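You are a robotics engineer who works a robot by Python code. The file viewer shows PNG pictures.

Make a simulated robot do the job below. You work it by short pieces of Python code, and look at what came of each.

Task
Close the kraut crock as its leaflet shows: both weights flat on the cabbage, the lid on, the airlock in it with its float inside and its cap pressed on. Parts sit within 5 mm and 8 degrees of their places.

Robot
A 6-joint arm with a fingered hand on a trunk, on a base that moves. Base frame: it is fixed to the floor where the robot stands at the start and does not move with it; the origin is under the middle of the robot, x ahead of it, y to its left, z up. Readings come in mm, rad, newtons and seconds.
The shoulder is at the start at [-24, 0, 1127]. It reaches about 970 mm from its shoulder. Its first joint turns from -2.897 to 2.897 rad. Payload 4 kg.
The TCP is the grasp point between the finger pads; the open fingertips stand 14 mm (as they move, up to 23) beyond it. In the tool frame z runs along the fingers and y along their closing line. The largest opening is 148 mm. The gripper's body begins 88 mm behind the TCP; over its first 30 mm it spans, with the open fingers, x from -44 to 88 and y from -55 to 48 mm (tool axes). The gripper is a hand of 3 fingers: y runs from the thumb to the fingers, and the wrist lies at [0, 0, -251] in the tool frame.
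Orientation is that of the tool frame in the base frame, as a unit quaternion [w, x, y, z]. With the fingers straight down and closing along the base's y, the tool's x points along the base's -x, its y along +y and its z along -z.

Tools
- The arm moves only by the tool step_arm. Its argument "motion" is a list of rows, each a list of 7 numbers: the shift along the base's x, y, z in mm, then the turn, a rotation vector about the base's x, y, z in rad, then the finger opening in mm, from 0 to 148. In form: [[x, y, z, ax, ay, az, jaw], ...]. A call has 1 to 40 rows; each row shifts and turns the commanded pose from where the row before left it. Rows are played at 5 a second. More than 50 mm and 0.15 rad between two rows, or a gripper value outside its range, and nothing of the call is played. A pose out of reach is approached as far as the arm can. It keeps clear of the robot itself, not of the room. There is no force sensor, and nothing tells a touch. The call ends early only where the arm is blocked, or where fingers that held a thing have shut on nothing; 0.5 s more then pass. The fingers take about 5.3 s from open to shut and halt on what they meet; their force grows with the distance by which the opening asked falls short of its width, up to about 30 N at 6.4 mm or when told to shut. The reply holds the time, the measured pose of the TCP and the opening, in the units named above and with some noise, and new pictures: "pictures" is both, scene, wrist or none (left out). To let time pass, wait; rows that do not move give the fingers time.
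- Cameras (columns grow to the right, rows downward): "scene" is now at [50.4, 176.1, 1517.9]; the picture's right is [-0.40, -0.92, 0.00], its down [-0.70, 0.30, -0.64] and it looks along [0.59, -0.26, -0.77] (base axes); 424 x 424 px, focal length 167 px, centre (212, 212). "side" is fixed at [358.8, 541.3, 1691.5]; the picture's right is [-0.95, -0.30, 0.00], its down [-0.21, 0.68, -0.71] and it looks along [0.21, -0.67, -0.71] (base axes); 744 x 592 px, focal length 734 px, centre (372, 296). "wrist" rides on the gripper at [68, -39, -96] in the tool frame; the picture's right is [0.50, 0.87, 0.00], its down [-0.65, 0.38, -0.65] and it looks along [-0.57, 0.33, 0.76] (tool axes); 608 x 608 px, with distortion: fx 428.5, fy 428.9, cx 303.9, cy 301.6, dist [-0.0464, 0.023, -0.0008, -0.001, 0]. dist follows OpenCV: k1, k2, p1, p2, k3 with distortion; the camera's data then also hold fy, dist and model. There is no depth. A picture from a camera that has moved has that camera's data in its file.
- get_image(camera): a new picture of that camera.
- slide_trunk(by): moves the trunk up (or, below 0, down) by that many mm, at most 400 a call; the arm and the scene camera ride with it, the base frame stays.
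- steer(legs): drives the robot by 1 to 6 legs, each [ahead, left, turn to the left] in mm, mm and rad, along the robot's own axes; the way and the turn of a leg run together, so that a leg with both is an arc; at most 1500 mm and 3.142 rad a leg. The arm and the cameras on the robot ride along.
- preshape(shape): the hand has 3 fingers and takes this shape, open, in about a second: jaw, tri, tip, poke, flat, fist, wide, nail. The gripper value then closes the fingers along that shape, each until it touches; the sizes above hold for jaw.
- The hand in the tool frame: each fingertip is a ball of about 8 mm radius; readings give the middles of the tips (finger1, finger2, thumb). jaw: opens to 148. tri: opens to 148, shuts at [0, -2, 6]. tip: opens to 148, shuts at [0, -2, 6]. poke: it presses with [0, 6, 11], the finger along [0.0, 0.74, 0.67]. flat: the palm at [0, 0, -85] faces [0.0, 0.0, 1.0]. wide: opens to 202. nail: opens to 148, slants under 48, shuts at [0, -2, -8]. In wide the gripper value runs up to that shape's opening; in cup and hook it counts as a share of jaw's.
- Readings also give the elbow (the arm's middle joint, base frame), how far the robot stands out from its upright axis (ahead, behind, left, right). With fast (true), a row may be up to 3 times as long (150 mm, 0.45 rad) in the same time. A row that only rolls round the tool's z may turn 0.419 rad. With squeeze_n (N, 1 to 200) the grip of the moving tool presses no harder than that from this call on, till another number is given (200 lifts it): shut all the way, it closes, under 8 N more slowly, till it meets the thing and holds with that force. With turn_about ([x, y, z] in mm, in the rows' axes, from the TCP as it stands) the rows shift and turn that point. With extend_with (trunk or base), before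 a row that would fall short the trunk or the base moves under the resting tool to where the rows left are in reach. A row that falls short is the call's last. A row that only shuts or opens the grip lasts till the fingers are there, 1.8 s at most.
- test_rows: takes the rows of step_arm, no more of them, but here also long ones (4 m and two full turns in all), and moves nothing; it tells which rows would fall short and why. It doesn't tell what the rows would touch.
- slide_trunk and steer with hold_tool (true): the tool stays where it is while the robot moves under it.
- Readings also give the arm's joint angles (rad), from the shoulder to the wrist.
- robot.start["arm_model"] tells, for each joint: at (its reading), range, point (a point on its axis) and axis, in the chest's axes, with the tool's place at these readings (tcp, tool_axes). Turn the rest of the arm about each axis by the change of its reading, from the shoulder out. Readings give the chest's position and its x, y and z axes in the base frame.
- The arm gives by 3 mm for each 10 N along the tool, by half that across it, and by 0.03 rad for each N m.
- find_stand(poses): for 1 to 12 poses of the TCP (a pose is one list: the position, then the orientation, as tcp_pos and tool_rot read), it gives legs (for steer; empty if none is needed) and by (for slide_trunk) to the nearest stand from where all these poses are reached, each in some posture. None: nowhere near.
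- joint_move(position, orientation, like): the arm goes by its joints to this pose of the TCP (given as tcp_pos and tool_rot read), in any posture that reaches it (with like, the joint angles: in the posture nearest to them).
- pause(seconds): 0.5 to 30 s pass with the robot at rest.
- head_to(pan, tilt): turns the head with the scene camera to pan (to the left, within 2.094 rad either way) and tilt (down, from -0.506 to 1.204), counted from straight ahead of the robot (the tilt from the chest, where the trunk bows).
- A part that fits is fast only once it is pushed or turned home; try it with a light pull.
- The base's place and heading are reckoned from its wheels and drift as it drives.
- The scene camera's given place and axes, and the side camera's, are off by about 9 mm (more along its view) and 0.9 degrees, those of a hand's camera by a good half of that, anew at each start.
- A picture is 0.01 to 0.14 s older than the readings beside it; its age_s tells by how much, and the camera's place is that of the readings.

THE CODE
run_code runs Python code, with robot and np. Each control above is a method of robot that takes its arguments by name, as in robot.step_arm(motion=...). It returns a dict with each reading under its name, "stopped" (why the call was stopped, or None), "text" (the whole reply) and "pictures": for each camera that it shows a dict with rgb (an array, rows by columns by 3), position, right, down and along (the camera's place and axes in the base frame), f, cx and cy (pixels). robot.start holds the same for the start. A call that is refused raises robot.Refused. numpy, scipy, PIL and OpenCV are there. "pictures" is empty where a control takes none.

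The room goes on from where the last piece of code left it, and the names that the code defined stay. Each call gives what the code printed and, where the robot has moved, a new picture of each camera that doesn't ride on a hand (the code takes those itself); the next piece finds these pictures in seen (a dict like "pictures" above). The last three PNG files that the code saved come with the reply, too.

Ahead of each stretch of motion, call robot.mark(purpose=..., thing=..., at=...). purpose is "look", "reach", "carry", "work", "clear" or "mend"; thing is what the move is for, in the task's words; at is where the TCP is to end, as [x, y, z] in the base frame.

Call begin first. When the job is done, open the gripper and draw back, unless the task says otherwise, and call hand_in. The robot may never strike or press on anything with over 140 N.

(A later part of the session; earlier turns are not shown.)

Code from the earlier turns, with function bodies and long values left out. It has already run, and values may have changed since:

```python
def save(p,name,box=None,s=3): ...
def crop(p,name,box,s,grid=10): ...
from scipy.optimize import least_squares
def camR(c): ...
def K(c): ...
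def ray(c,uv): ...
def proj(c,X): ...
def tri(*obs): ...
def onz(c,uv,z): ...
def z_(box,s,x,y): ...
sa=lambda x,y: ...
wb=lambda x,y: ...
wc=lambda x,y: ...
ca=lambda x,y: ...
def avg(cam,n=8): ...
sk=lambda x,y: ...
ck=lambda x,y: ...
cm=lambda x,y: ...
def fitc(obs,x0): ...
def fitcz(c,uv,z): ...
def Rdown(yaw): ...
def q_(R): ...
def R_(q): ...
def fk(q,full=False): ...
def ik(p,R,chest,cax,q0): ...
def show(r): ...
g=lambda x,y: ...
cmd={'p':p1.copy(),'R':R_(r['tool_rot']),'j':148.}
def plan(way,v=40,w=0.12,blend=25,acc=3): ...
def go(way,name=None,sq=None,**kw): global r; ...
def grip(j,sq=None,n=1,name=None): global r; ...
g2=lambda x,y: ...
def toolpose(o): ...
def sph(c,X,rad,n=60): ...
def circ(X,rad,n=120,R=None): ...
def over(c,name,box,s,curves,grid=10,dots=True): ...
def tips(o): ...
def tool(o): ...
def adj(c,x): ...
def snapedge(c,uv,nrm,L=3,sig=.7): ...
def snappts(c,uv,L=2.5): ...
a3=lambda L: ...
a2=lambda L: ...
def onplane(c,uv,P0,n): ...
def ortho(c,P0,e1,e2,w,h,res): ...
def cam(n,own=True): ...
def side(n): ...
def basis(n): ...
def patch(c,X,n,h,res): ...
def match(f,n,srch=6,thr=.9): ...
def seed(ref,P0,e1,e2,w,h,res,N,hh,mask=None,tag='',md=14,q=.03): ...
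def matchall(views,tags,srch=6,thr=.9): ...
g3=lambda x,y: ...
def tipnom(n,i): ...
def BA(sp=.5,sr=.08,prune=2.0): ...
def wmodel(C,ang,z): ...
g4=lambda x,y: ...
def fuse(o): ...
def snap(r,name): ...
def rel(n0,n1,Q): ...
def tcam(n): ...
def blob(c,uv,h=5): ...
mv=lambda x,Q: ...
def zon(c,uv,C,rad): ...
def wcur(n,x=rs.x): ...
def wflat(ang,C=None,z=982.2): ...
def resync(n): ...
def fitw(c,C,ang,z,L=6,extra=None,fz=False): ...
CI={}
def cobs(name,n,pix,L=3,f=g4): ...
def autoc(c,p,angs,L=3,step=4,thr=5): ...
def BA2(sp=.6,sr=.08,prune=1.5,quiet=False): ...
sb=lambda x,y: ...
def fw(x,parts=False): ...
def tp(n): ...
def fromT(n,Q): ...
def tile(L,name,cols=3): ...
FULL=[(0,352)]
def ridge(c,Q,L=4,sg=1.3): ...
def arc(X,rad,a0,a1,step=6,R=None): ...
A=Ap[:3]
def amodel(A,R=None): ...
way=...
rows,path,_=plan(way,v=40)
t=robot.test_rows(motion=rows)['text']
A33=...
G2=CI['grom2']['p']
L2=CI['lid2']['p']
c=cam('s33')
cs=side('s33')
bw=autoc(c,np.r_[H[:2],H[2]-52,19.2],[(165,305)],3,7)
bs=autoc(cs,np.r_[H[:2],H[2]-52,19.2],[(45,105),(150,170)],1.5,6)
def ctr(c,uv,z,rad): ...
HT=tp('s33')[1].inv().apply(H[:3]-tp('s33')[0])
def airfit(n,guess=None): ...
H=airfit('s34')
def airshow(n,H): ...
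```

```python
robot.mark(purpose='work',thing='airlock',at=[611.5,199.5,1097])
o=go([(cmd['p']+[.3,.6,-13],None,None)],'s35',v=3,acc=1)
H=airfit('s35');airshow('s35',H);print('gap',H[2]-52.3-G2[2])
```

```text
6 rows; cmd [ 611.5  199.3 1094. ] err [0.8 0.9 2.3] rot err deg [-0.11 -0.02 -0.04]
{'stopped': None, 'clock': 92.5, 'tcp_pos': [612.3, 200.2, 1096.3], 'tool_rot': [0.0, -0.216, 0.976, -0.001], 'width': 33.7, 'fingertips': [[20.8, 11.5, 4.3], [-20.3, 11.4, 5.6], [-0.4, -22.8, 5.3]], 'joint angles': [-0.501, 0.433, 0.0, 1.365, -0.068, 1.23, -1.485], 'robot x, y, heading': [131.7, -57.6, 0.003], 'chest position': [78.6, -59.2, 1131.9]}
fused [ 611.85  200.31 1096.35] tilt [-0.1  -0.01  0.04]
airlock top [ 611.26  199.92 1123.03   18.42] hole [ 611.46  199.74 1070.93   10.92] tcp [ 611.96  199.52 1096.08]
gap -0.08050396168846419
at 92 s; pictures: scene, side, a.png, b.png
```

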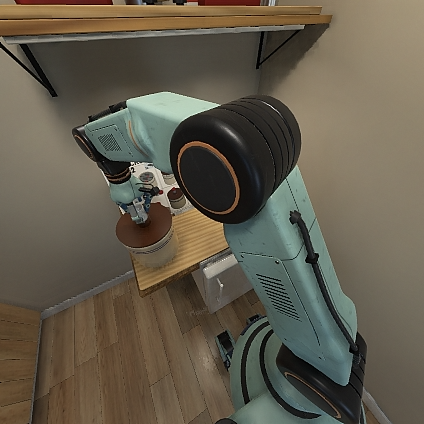

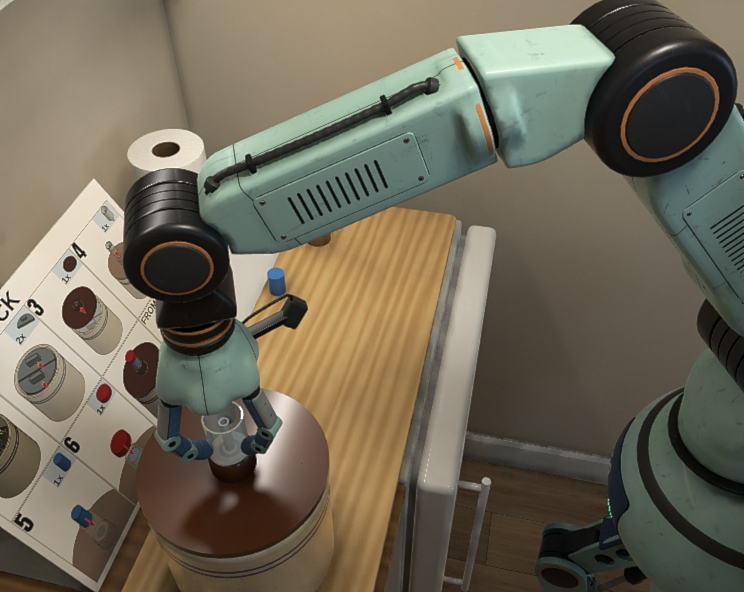

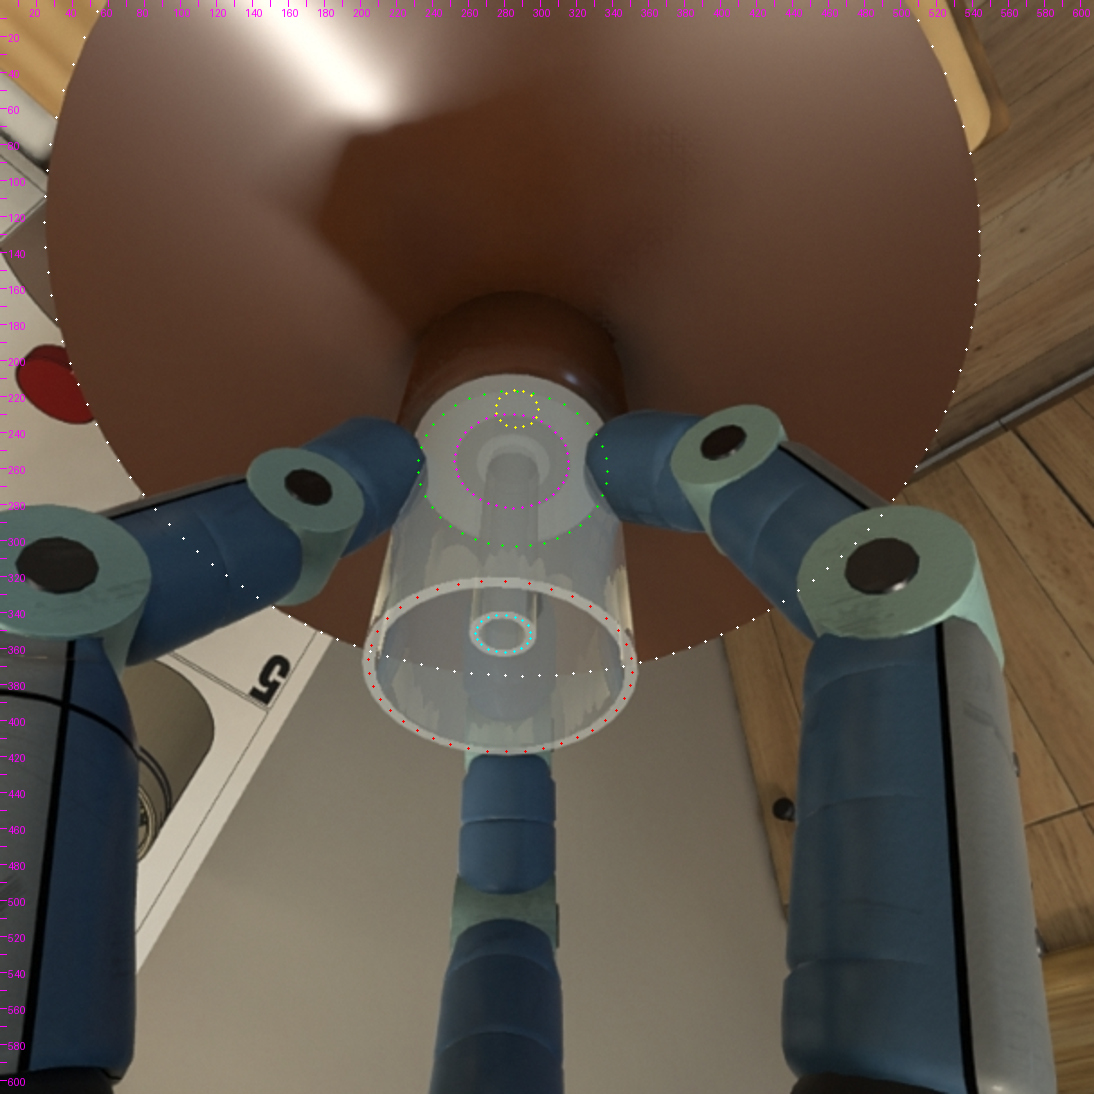

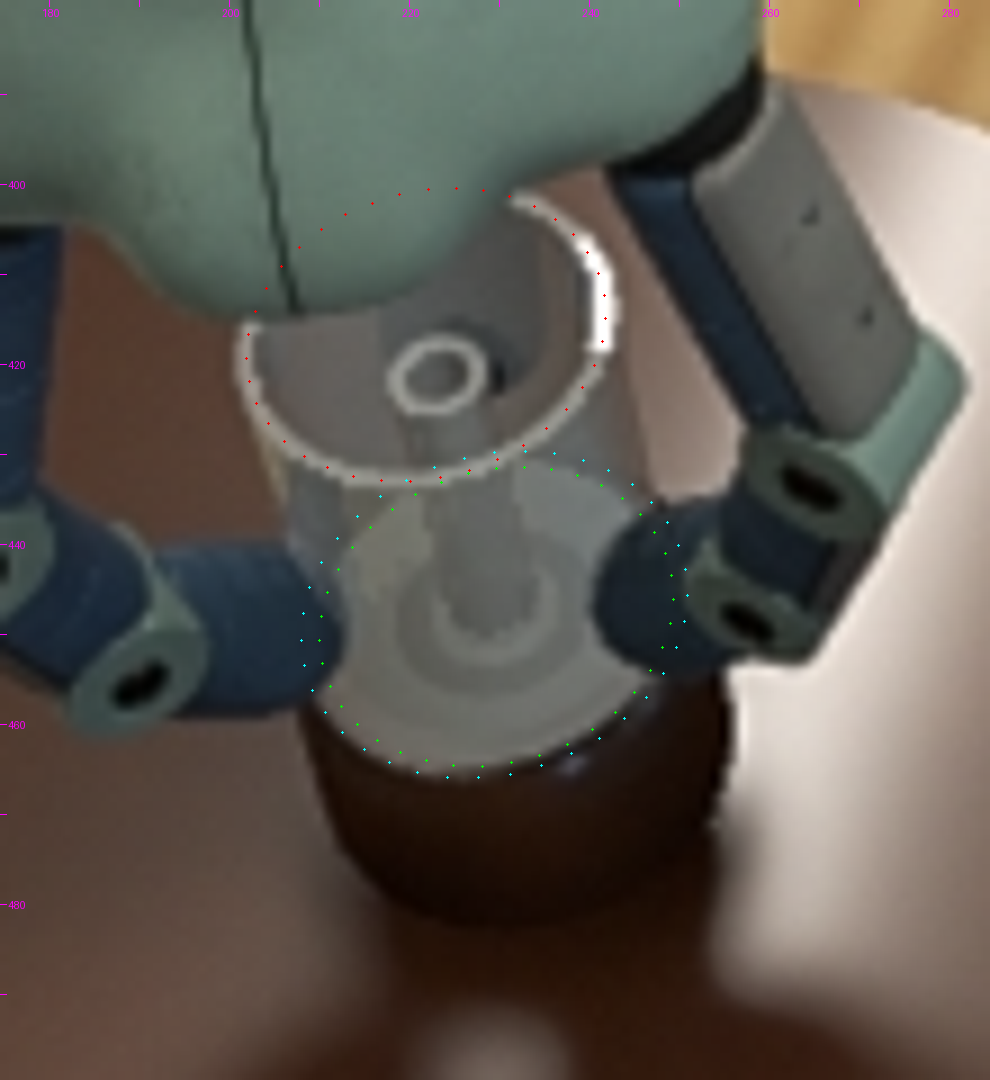

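```python
robot.mark(purpose='clear',thing='airlock',at=[611.5,199.5,1158])
r=robot.step_arm(motion=[[0,0,3.5,0,0,0,24],[0,0,0,0,0,0,54]]);cmd['p']+=[0,0,3.5];cmd['j']=54;show(r)
o=go([((611.5,199.3,1160),None,54)],'s36',v=24,acc=2)
H=airfit('s36',H[:3]);airshow('s36',H)
if abs(H[2]-1123.1)<1.5:
    robot.mark(purpose='reach',thing='float',at=[752.8,-207.4,901])
    o=go([((660,70,1150),None,50),((748,-195,985),Rdown(22),46),((752.5,-207.4,938),Rdown(22),46,25)],'s37',v=44)
    Fl=CI['float']['p'];over(cam('s37'),'c.png',(0,0,608,608),1.8,[circ(Fl[:3],Fl[3],30),circ([*Fl[:2],866],Fl[3],30)])
```

```text
{'stopped': None, 'clock': 93.8, 'tcp_pos': [612.3, 200.0, 1096.2], 'tool_rot': [0.0, -0.216, 0.976, -0.001], 'width': 54.5, 'fingertips': [[29.9, 18.2, 6.5], [-31.1, 17.8, 5.0], [-0.3, -34.8, 6.0]], 'joint angles': [-0.503, 0.433, 0.0, 1.363, -0.068, 1.234, -1.484], 'robot x, y, heading': [131.7, -57.7, 0.001], 'chest position': [79.1, -59.3, 1131.9]}
5 rows; cmd [ 611.5  199.3 1160. ] err [-1.1  1.6 -2.7] rot err deg [-0.11 -0.02 -0.04]
{'stopped': None, 'clock': 95.3, 'tcp_pos': [610.4, 200.9, 1157.3], 'tool_rot': [0.0, -0.216, 0.976, -0.001], 'width': 54.0, 'fingertips': [[29.9, 18.2, 6.5], [-31.1, 17.8, 5.0], [-0.3, -34.8, 6.0]], 'joint angles': [-0.51, 0.403, 0.0, 1.23, -0.066, 1.395, -1.487], 'robot x, y, heading': [131.7, -57.7, 0.001], 'chest position': [79.1, -59.3, 1131.9]}
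fused [ 611.29  200.16 1157.83] tilt [-0.19  0.02 -0.04]
airlock top [ 611.19  200.03 1123.13   18.45] hole [ 611.4   199.79 1070.98   10.92] tcp [ 611.6   199.52 1157.69]
16 rows; cmd [ 752.5 -207.4  938. ] err [ 0.1 -0.4 -3.2] rot err deg [ 0.04 -0.23  0.15]
{'stopped': None, 'clock': 98.8, 'tcp_pos': [752.6, -207.8, 934.8], 'tool_rot': [0.002, -0.192, 0.981, 0.0], 'width': 45.9, 'fingertips': [[27.1, 15.1, 6.6], [-27.2, 15.9, 4.5], [0.1, -31.0, 5.7]], 'joint angles': [0.236, 0.853, 0.0, 1.042, 0.035, 1.115, -2.203], 'robot x, y, heading': [131.7, -57.7, 0.001], 'chest position': [79.1, -59.3, 1131.9]}
fused [ 752.42 -207.74  935.13] tilt [ 0.03 -0.2   0.15]
at 99 s; pictures: scene, side, a.png, b.png, c.png
```

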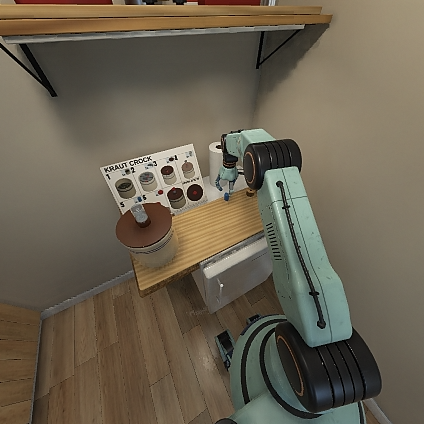

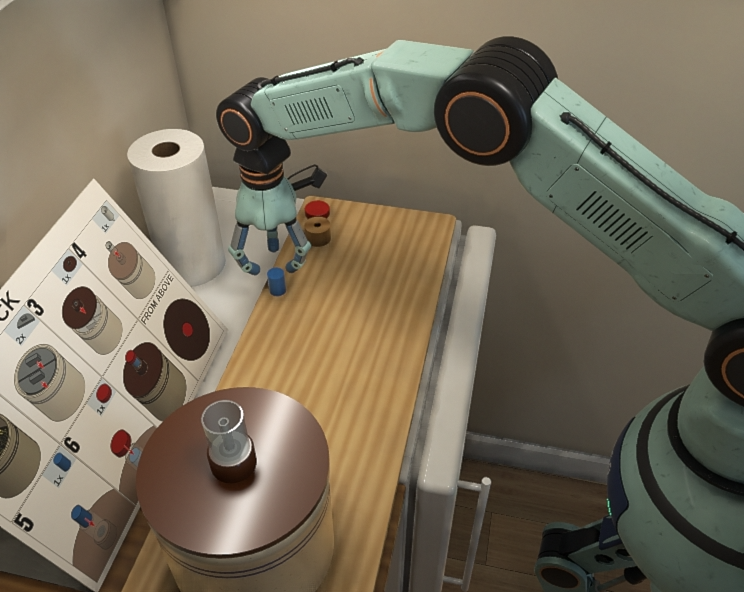

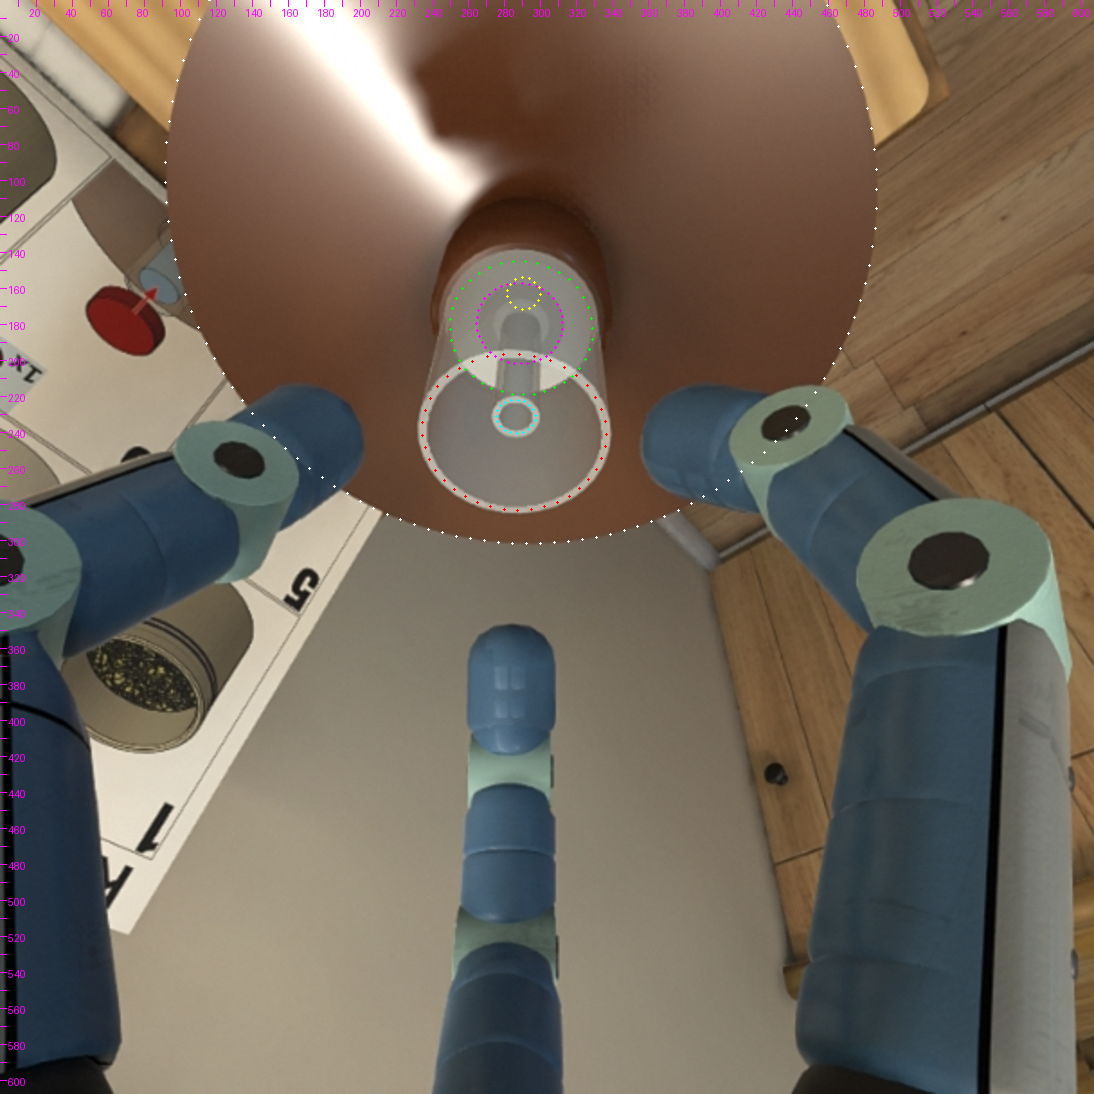

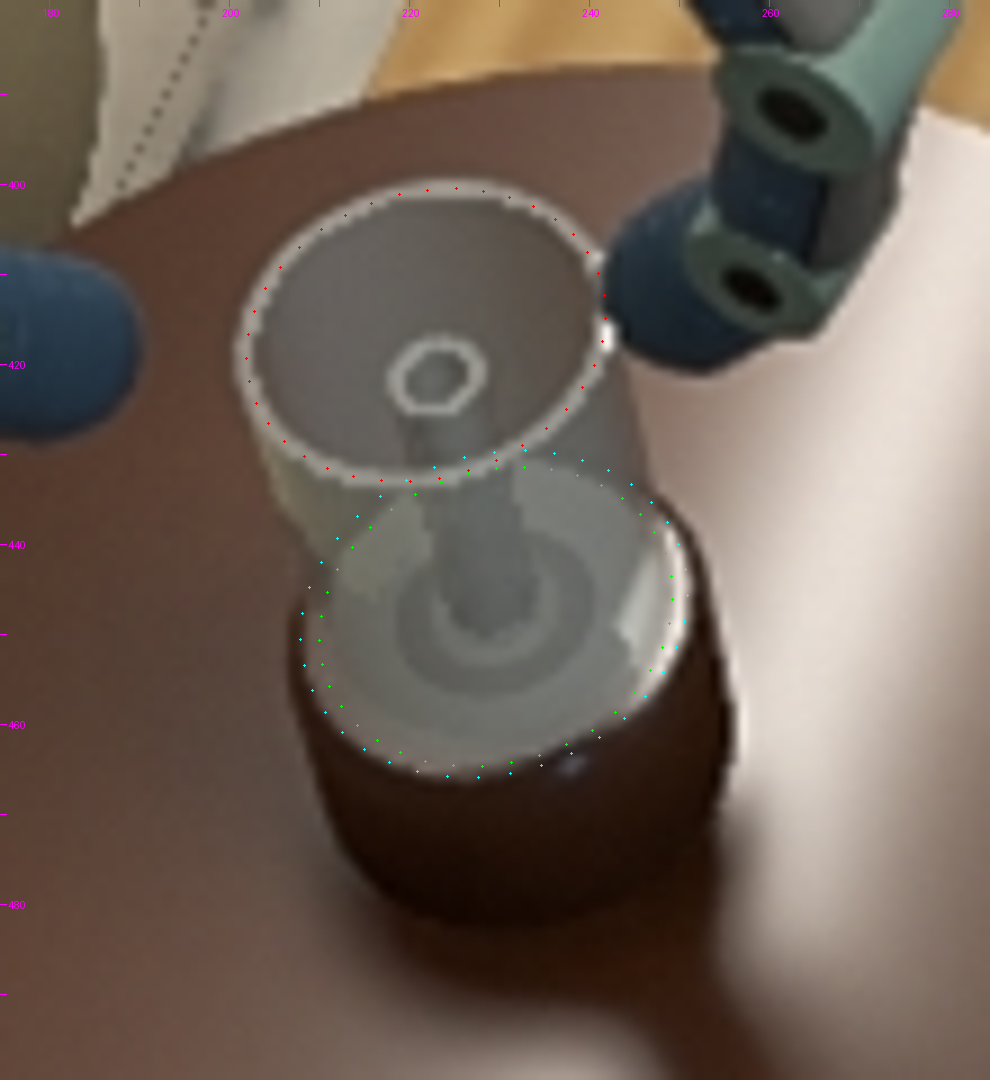

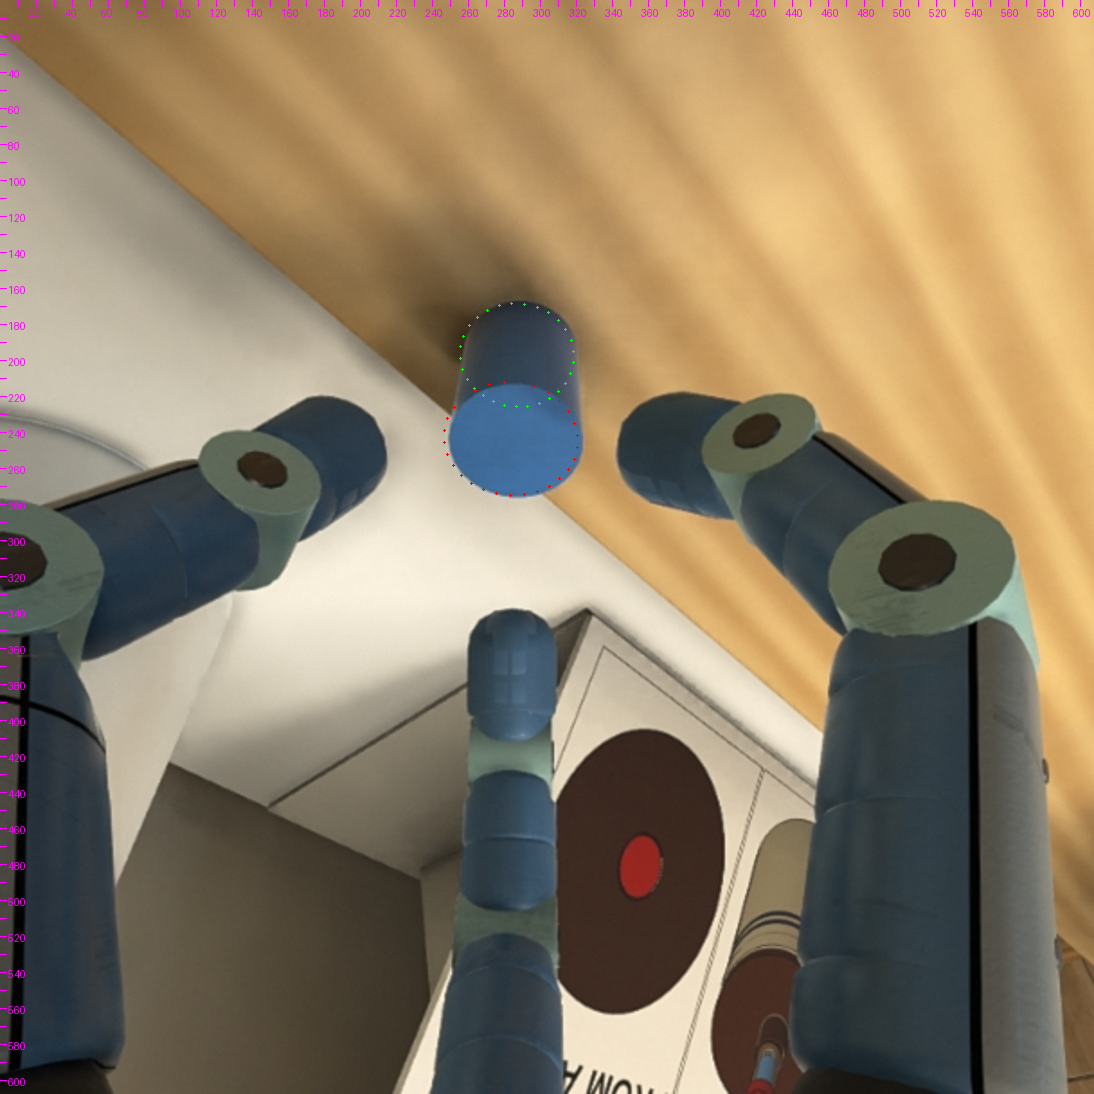

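```python
c=cam('s37');ff=fitcz(c,autoc(c,Fl,FULL,4,10),Fl[2]);print(ff)
d=ff[0][:2]-tp('s37')[0][:2];print(d)
o=go([((*(cmd['p'][:2]+d),902.5),None,40)],'s38',v=13,acc=2)
o=grip(15,sq=9,n=2,name='s39')
def fmodel(X):return [circ(X,13.4,30),circ(np.array(X)-[0,0,36],13.4,30)]
over(cam('s39'),'a.png',(130,130,440,440),3.5,fmodel(np.r_[ff[0][:2],Fl[2]]))
over(side('s39'),'b.png',(235,225,320,310),10,fmodel(Fl[:3]))
```

```text
(array([ 752.35, -206.38,   13.52]), np.float64(0.15309572006685082))
[-0.07  1.37]
5 rows; cmd [ 752.43 -206.03  902.5 ] err [ 0.57  0.53 -1.9 ] rot err deg [ 0.04 -0.23  0.15]
{'stopped': None, 'clock': 100.2, 'tcp_pos': [753.0, -205.5, 900.6], 'tool_rot': [0.002, -0.192, 0.981, 0.0], 'width': 39.3, 'fingertips': [[23.7, 13.3, 6.7], [-24.2, 13.8, 6.4], [0.1, -28.7, 6.2]], 'joint angles': [0.23, 0.899, 0.0, 1.059, 0.035, 1.052, -2.199], 'robot x, y, heading': [131.7, -57.7, 0.001], 'chest position': [79.0, -59.3, 1131.9]}
fused [ 752.74 -206.06  900.01] tilt [-0.03 -0.19  0.12]
{'stopped': None, 'clock': 101.2, 'tcp_pos': [753.1, -205.6, 900.5], 'tool_rot': [0.002, -0.192, 0.981, 0.0], 'width': 22.8, 'fingertips': [[15.9, 8.6, 6.2], [-15.7, 9.2, 5.7], [-0.1, -18.4, 4.7]], 'joint angles': [0.23, 0.899, 0.0, 1.058, 0.035, 1.052, -2.199], 'robot x, y, heading': [131.7, -57.7, 0.001], 'chest position': [79.1, -59.3, 1131.9]}
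fused [ 752.89 -206.12  899.86] tilt [-0.03 -0.19  0.12]
at 101 s; pictures: scene, side, a.png, b.png
```

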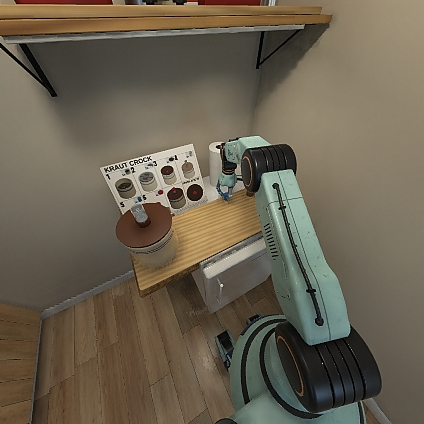

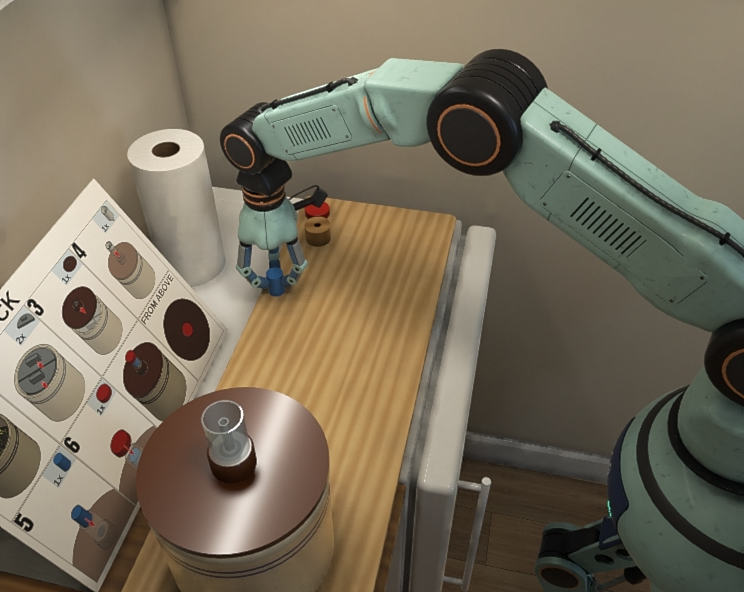

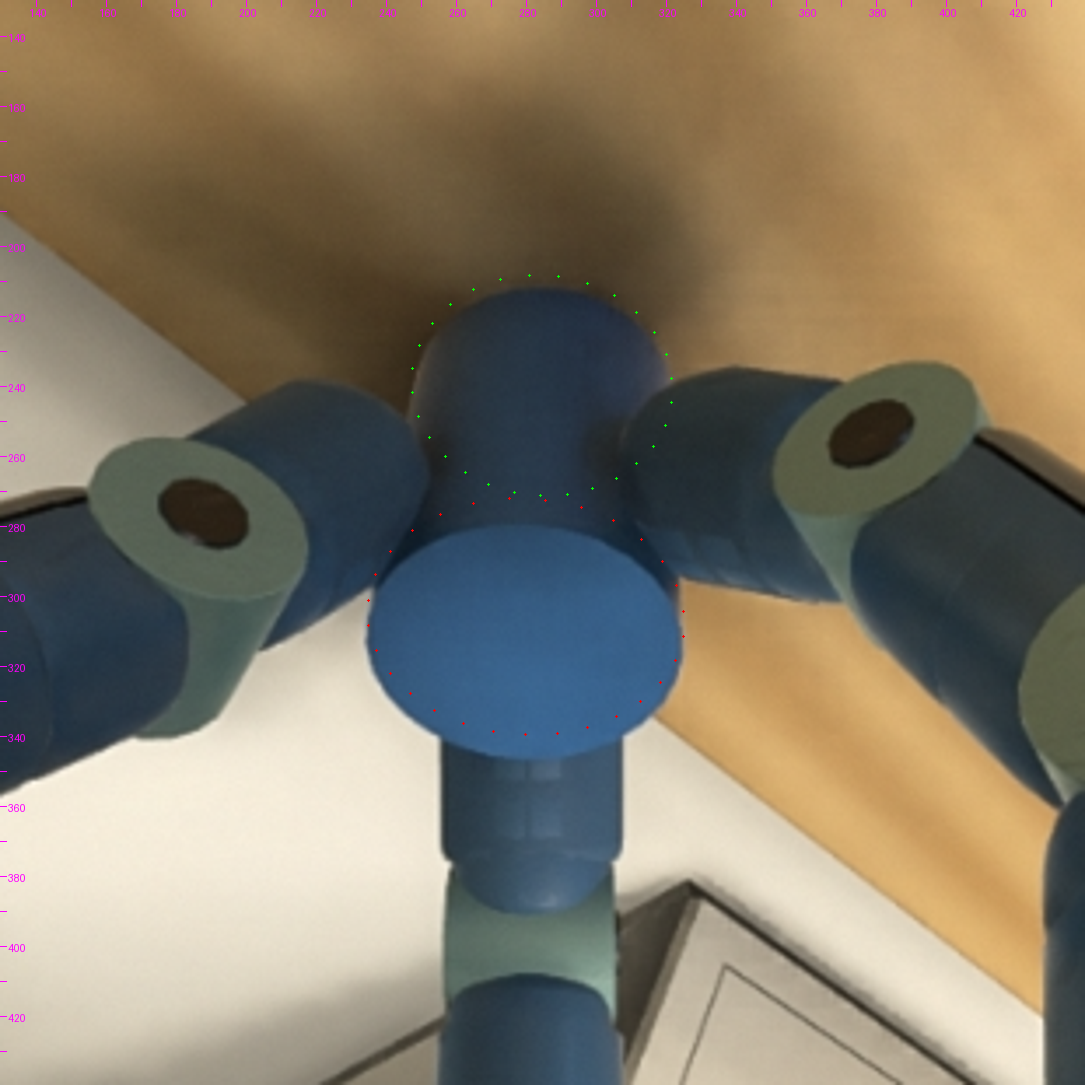

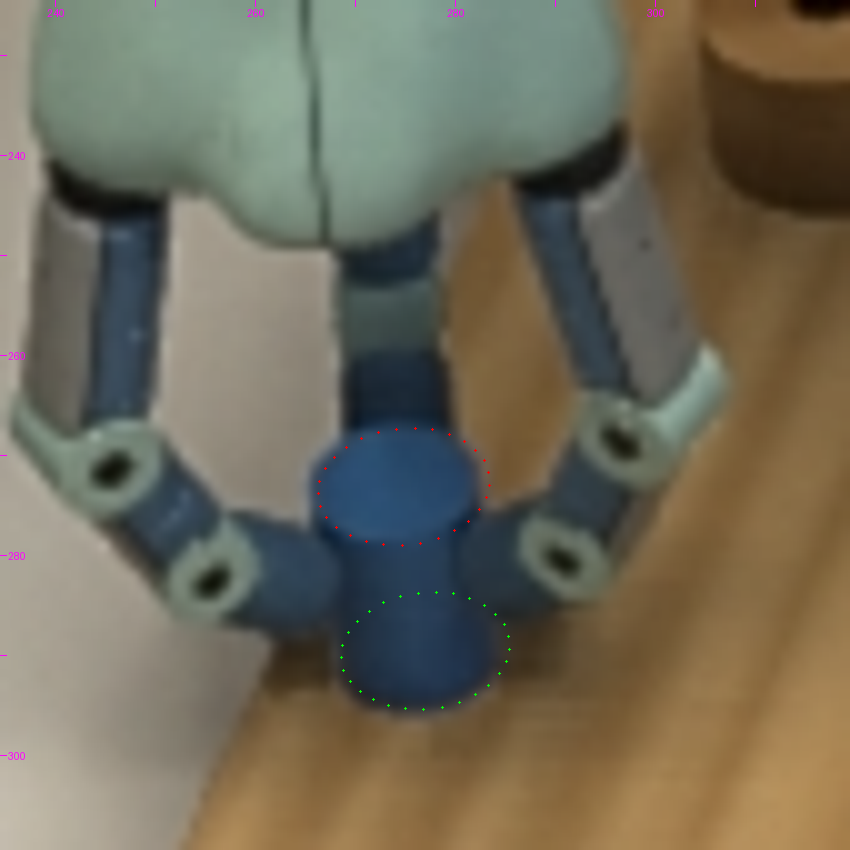

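```python
robot.mark(purpose='carry',thing='float',at=[611.3,200,1139])
way=[((750,-203,950),None,None,25),((650,70,1176),Rdown(25),None),((611,198.8,1176),None,None),((611,198.8,1169),None,None,10)]
rows,path,_=plan(way,v=40);print(path[-9:])
o=go(way,'s40',v=40)
AH=H.copy();n='s40';c=cam(n);cs=side(n);g0=fromT(n,[0,0,-3])
over(c,'a.png',(130,100,440,410),3.5,fmodel(g0)+[circ(AH[:3],18.5,40)])
over(cs,'b.png',(165,350,285,480),8,fmodel(g0)+[circ(AH[:3],18.5,40)])
```

```text
[[ 671.99    9.98 1126.31]
 [ 661.04   40.6  1148.12]
 [ 649.91   73.41 1163.68]
 [ 638.6   108.43 1172.97]
 [ 627.58  144.05 1175.58]
 [ 619.15  171.88 1173.82]
 [ 613.69  189.93 1172.03]
 [ 611.18  198.21 1170.25]
 [ 611.    198.8  1169.  ]]
19 rows; cmd [ 611.   198.8 1169. ] err [-0.9 -0.9 -1.7] rot err deg [0.   0.   0.07]
{'stopped': None, 'clock': 105.3, 'tcp_pos': [610.1, 197.9, 1167.3], 'tool_rot': [0.0, -0.217, 0.976, 0.0], 'width': 22.8, 'fingertips': [[16.3, 8.8, 5.2], [-17.1, 9.3, 6.3], [-0.2, -18.9, 4.9]], 'joint angles': [-0.508, 0.398, 0.0, 1.215, -0.065, 1.417, -1.491], 'robot x, y, heading': [131.7, -57.7, 0.001], 'chest position': [79.1, -59.3, 1131.9]}
fused [ 610.31  198.   1167.38] tilt [-0.07  0.06  0.05]
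at 105 s; pictures: scene, side, a.png, b.png
```

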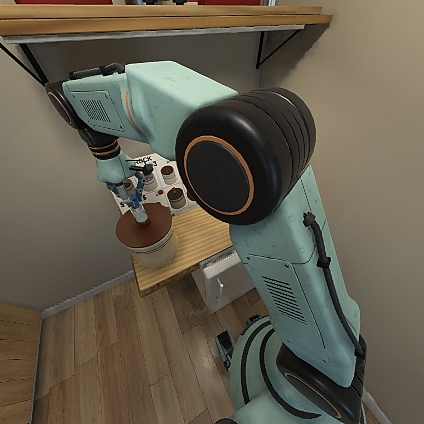

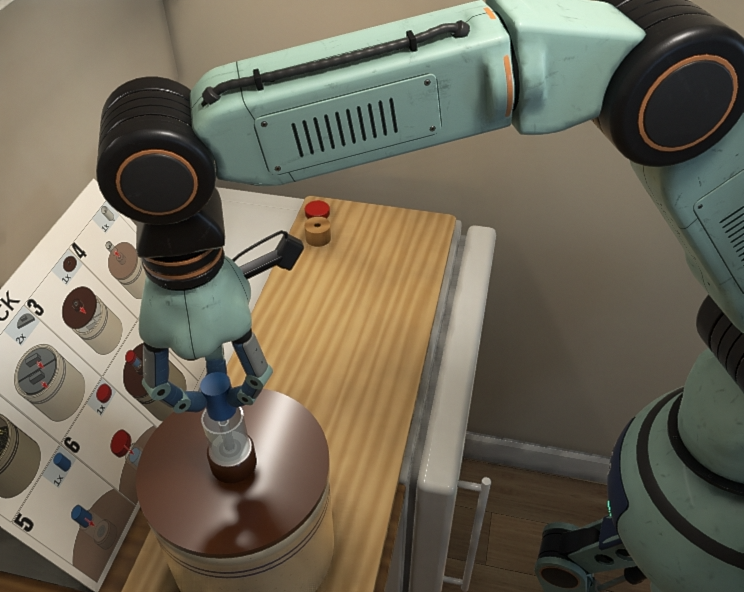

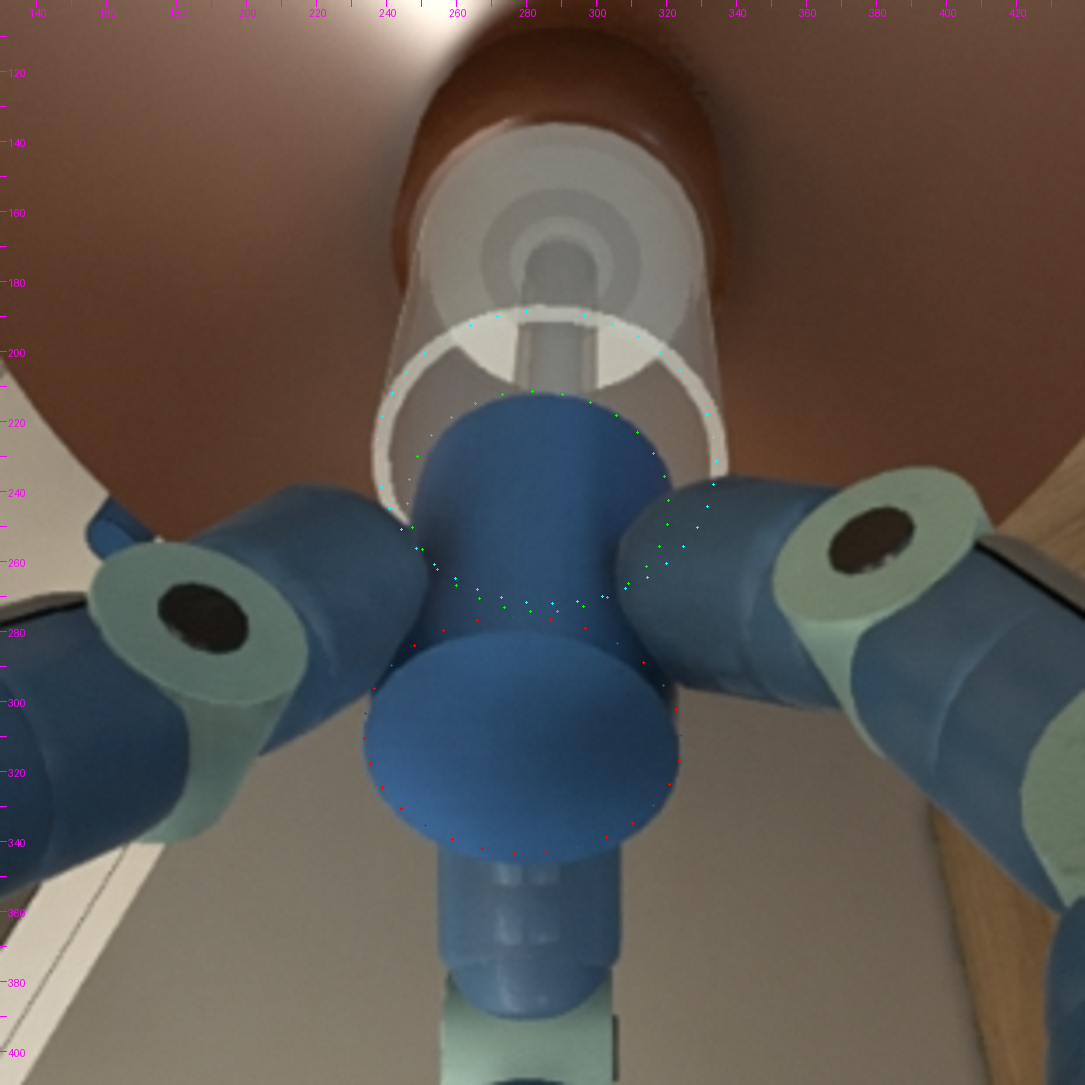

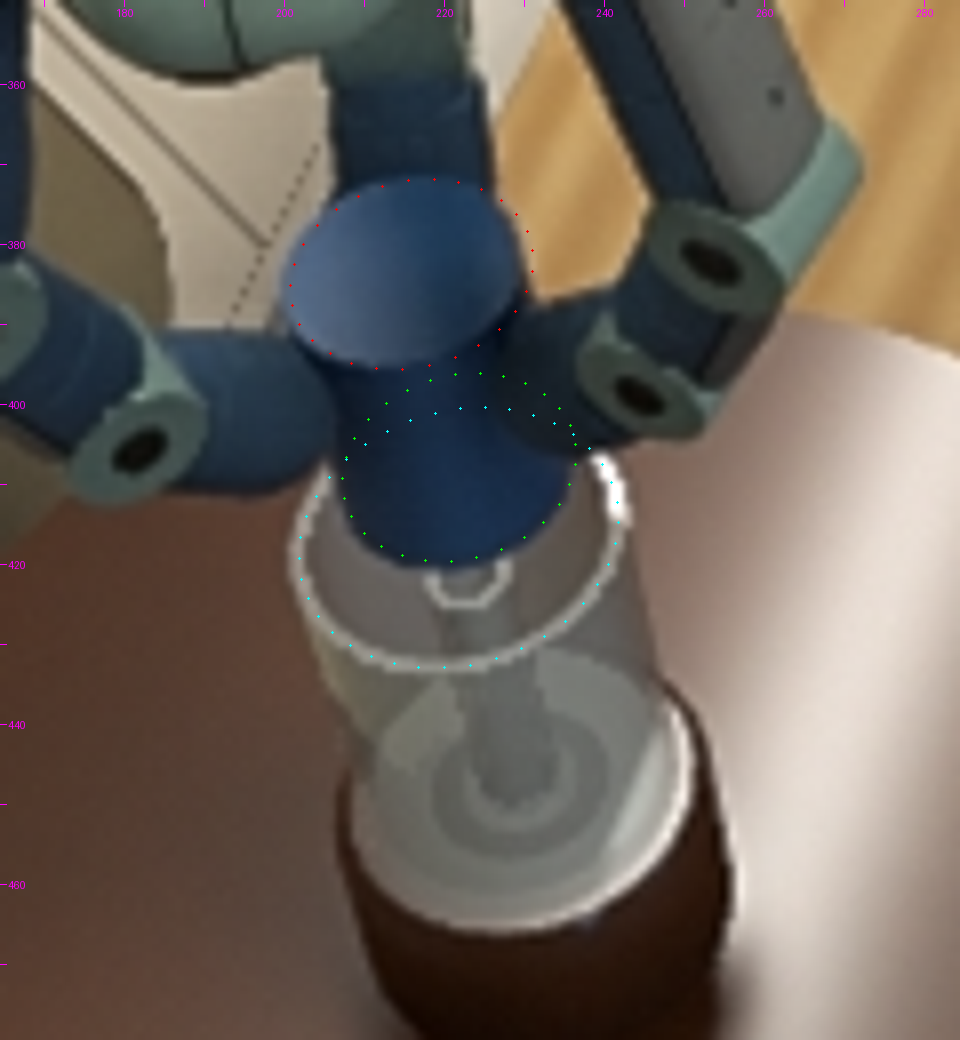

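```python
o=go([(cmd['p']+[.4,1.3,-6],None,None),(cmd['p']+[.4,1.3,-27.5],None,None)],'s41',v=6,acc=1.5)
n='s41';g0=fromT(n,[0,0,-3])
over(cam(n),'a.png',(130,100,440,410),3.5,fmodel(g0)+[circ(AH[:3],18.5,40)])
over(side(n),'b.png',(165,350,285,480),8,fmodel(g0)+[circ(AH[:3],18.5,40)])
```

```text
7 rows; cmd [ 611.4  200.1 1141.5] err [ 0.3  0.7 -2.6] rot err deg [ 0.    0.   -0.04]
{'stopped': None, 'clock': 107.1, 'tcp_pos': [611.7, 200.8, 1138.9], 'tool_rot': [0.0, -0.216, 0.976, 0.0], 'width': 24.0, 'fingertips': [[16.3, 8.8, 5.2], [-15.7, 9.1, 4.7], [-0.2, -18.6, 4.6]], 'joint angles': [-0.506, 0.41, 0.0, 1.272, -0.065, 1.346, -1.487], 'robot x, y, heading': [131.7, -57.7, 0.001], 'chest position': [79.1, -59.3, 1131.9]}
fused [ 612.39  200.23 1139.44] tilt [0.01 0.09 0.  ]
at 107 s; pictures: scene, side, a.png, b.png
```

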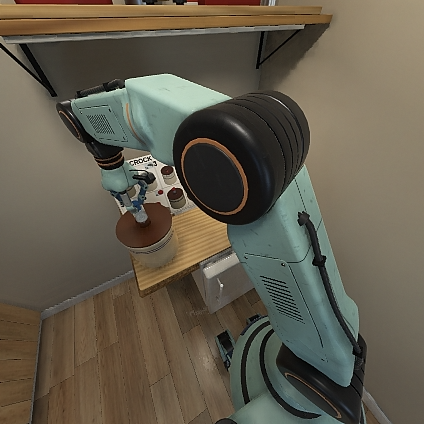

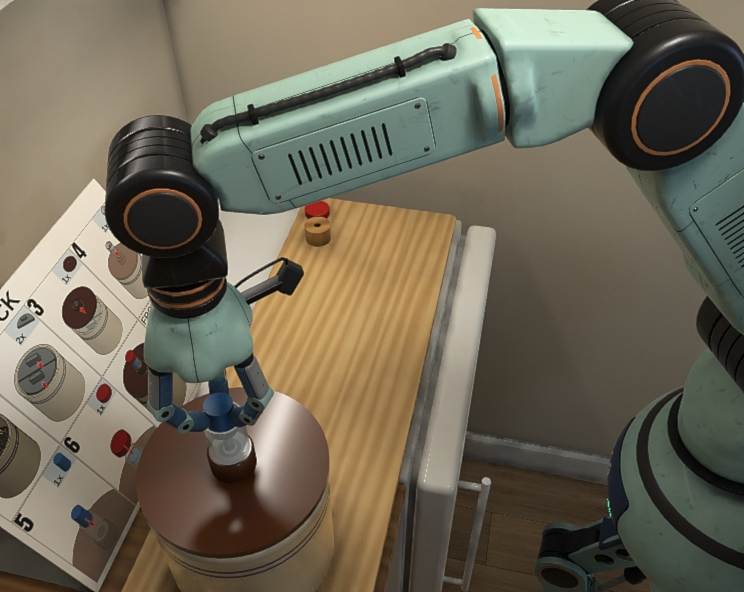

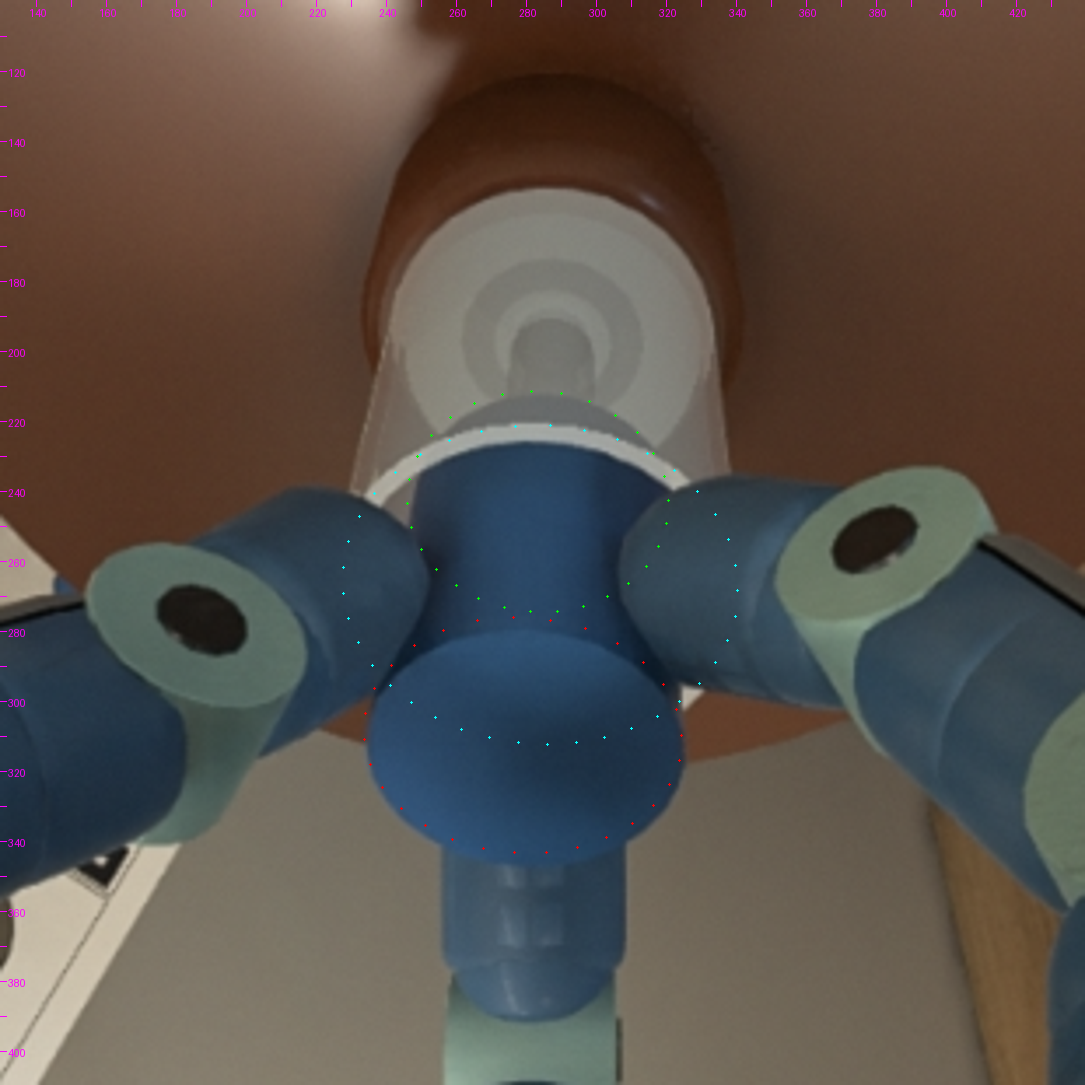

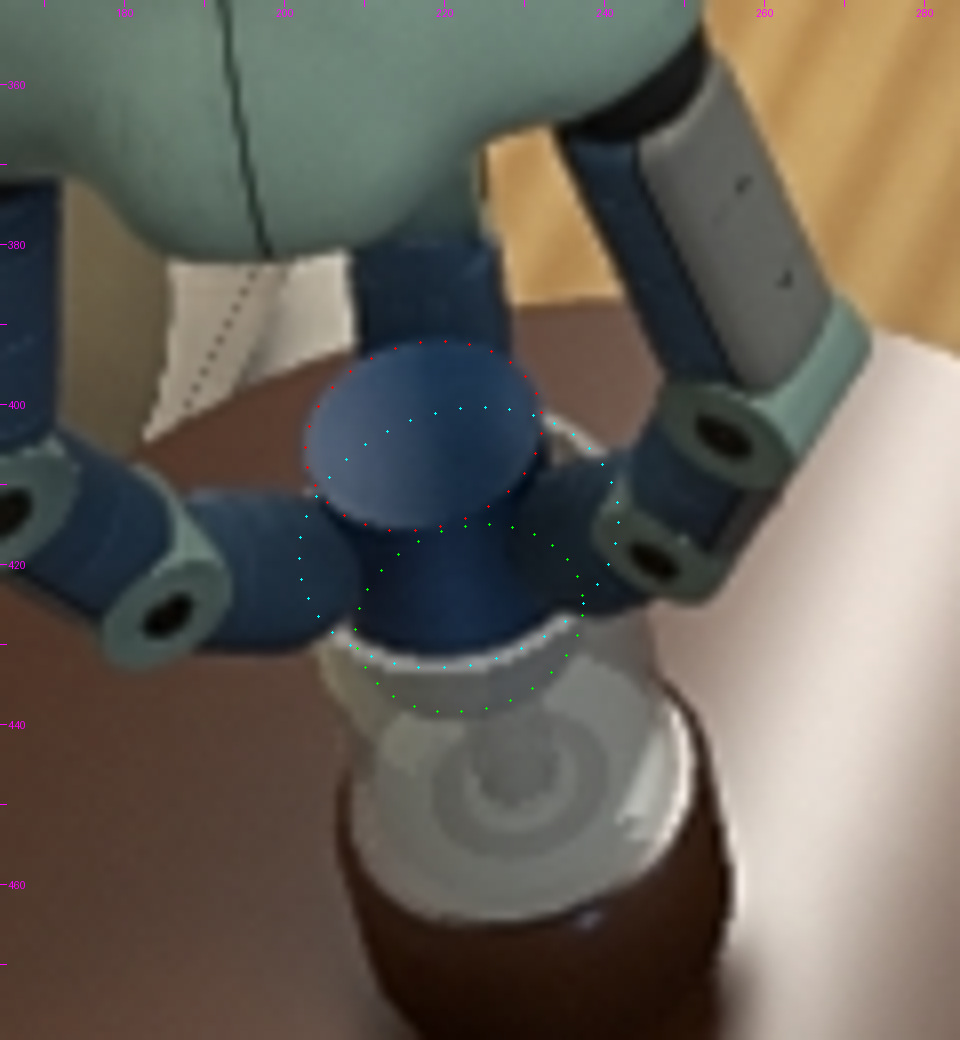

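```python
robot.mark(purpose='clear',thing='float',at=[611.4,200,1160])
grip(42)
o=go([(cmd['p']+[0,0,20],None,50)],'s42',v=12,acc=1.5)
n='s42';g0=AH[:3]+[0,0,-6]
over(cam(n),'a.png',(180,100,400,320),5,fmodel(g0)+[circ(AH[:3],18.5,40)])
over(side(n),'b.png',(180,385,275,485),10,fmodel(g0)+[circ(AH[:3],18.5,40)])
```

```text
{'stopped': None, 'clock': 108.2, 'tcp_pos': [611.6, 200.8, 1139.1], 'tool_rot': [0.0, -0.216, 0.976, 0.0], 'width': 42.9, 'fingertips': [[24.5, 14.0, 6.6], [-25.7, 14.0, 5.8], [-0.5, -29.4, 5.8]], 'joint angles': [-0.506, 0.41, 0.0, 1.272, -0.065, 1.346, -1.487], 'robot x, y, heading': [131.7, -57.7, 0.001], 'chest position': [79.1, -59.3, 1131.9]}
4 rows; cmd [ 611.4  200.1 1161.5] err [-0.3 -0.2 -2.1] rot err deg [ 0.    0.   -0.04]
{'stopped': None, 'clock': 109.3, 'tcp_pos': [611.1, 199.9, 1159.4], 'tool_rot': [0.0, -0.216, 0.976, 0.0], 'width': 49.1, 'fingertips': [[28.0, 16.8, 6.4], [-28.3, 16.5, 7.0], [0.8, -33.1, 6.2]], 'joint angles': [-0.51, 0.403, 0.0, 1.227, -0.065, 1.398, -1.489], 'robot x, y, heading': [131.7, -57.7, 0.001], 'chest position': [79.1, -59.3, 1131.9]}
fused [ 611.02  199.44 1159.75] tilt [-0.    0.06 -0.01]
at 109 s; pictures: scene, side, a.png, b.png
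```

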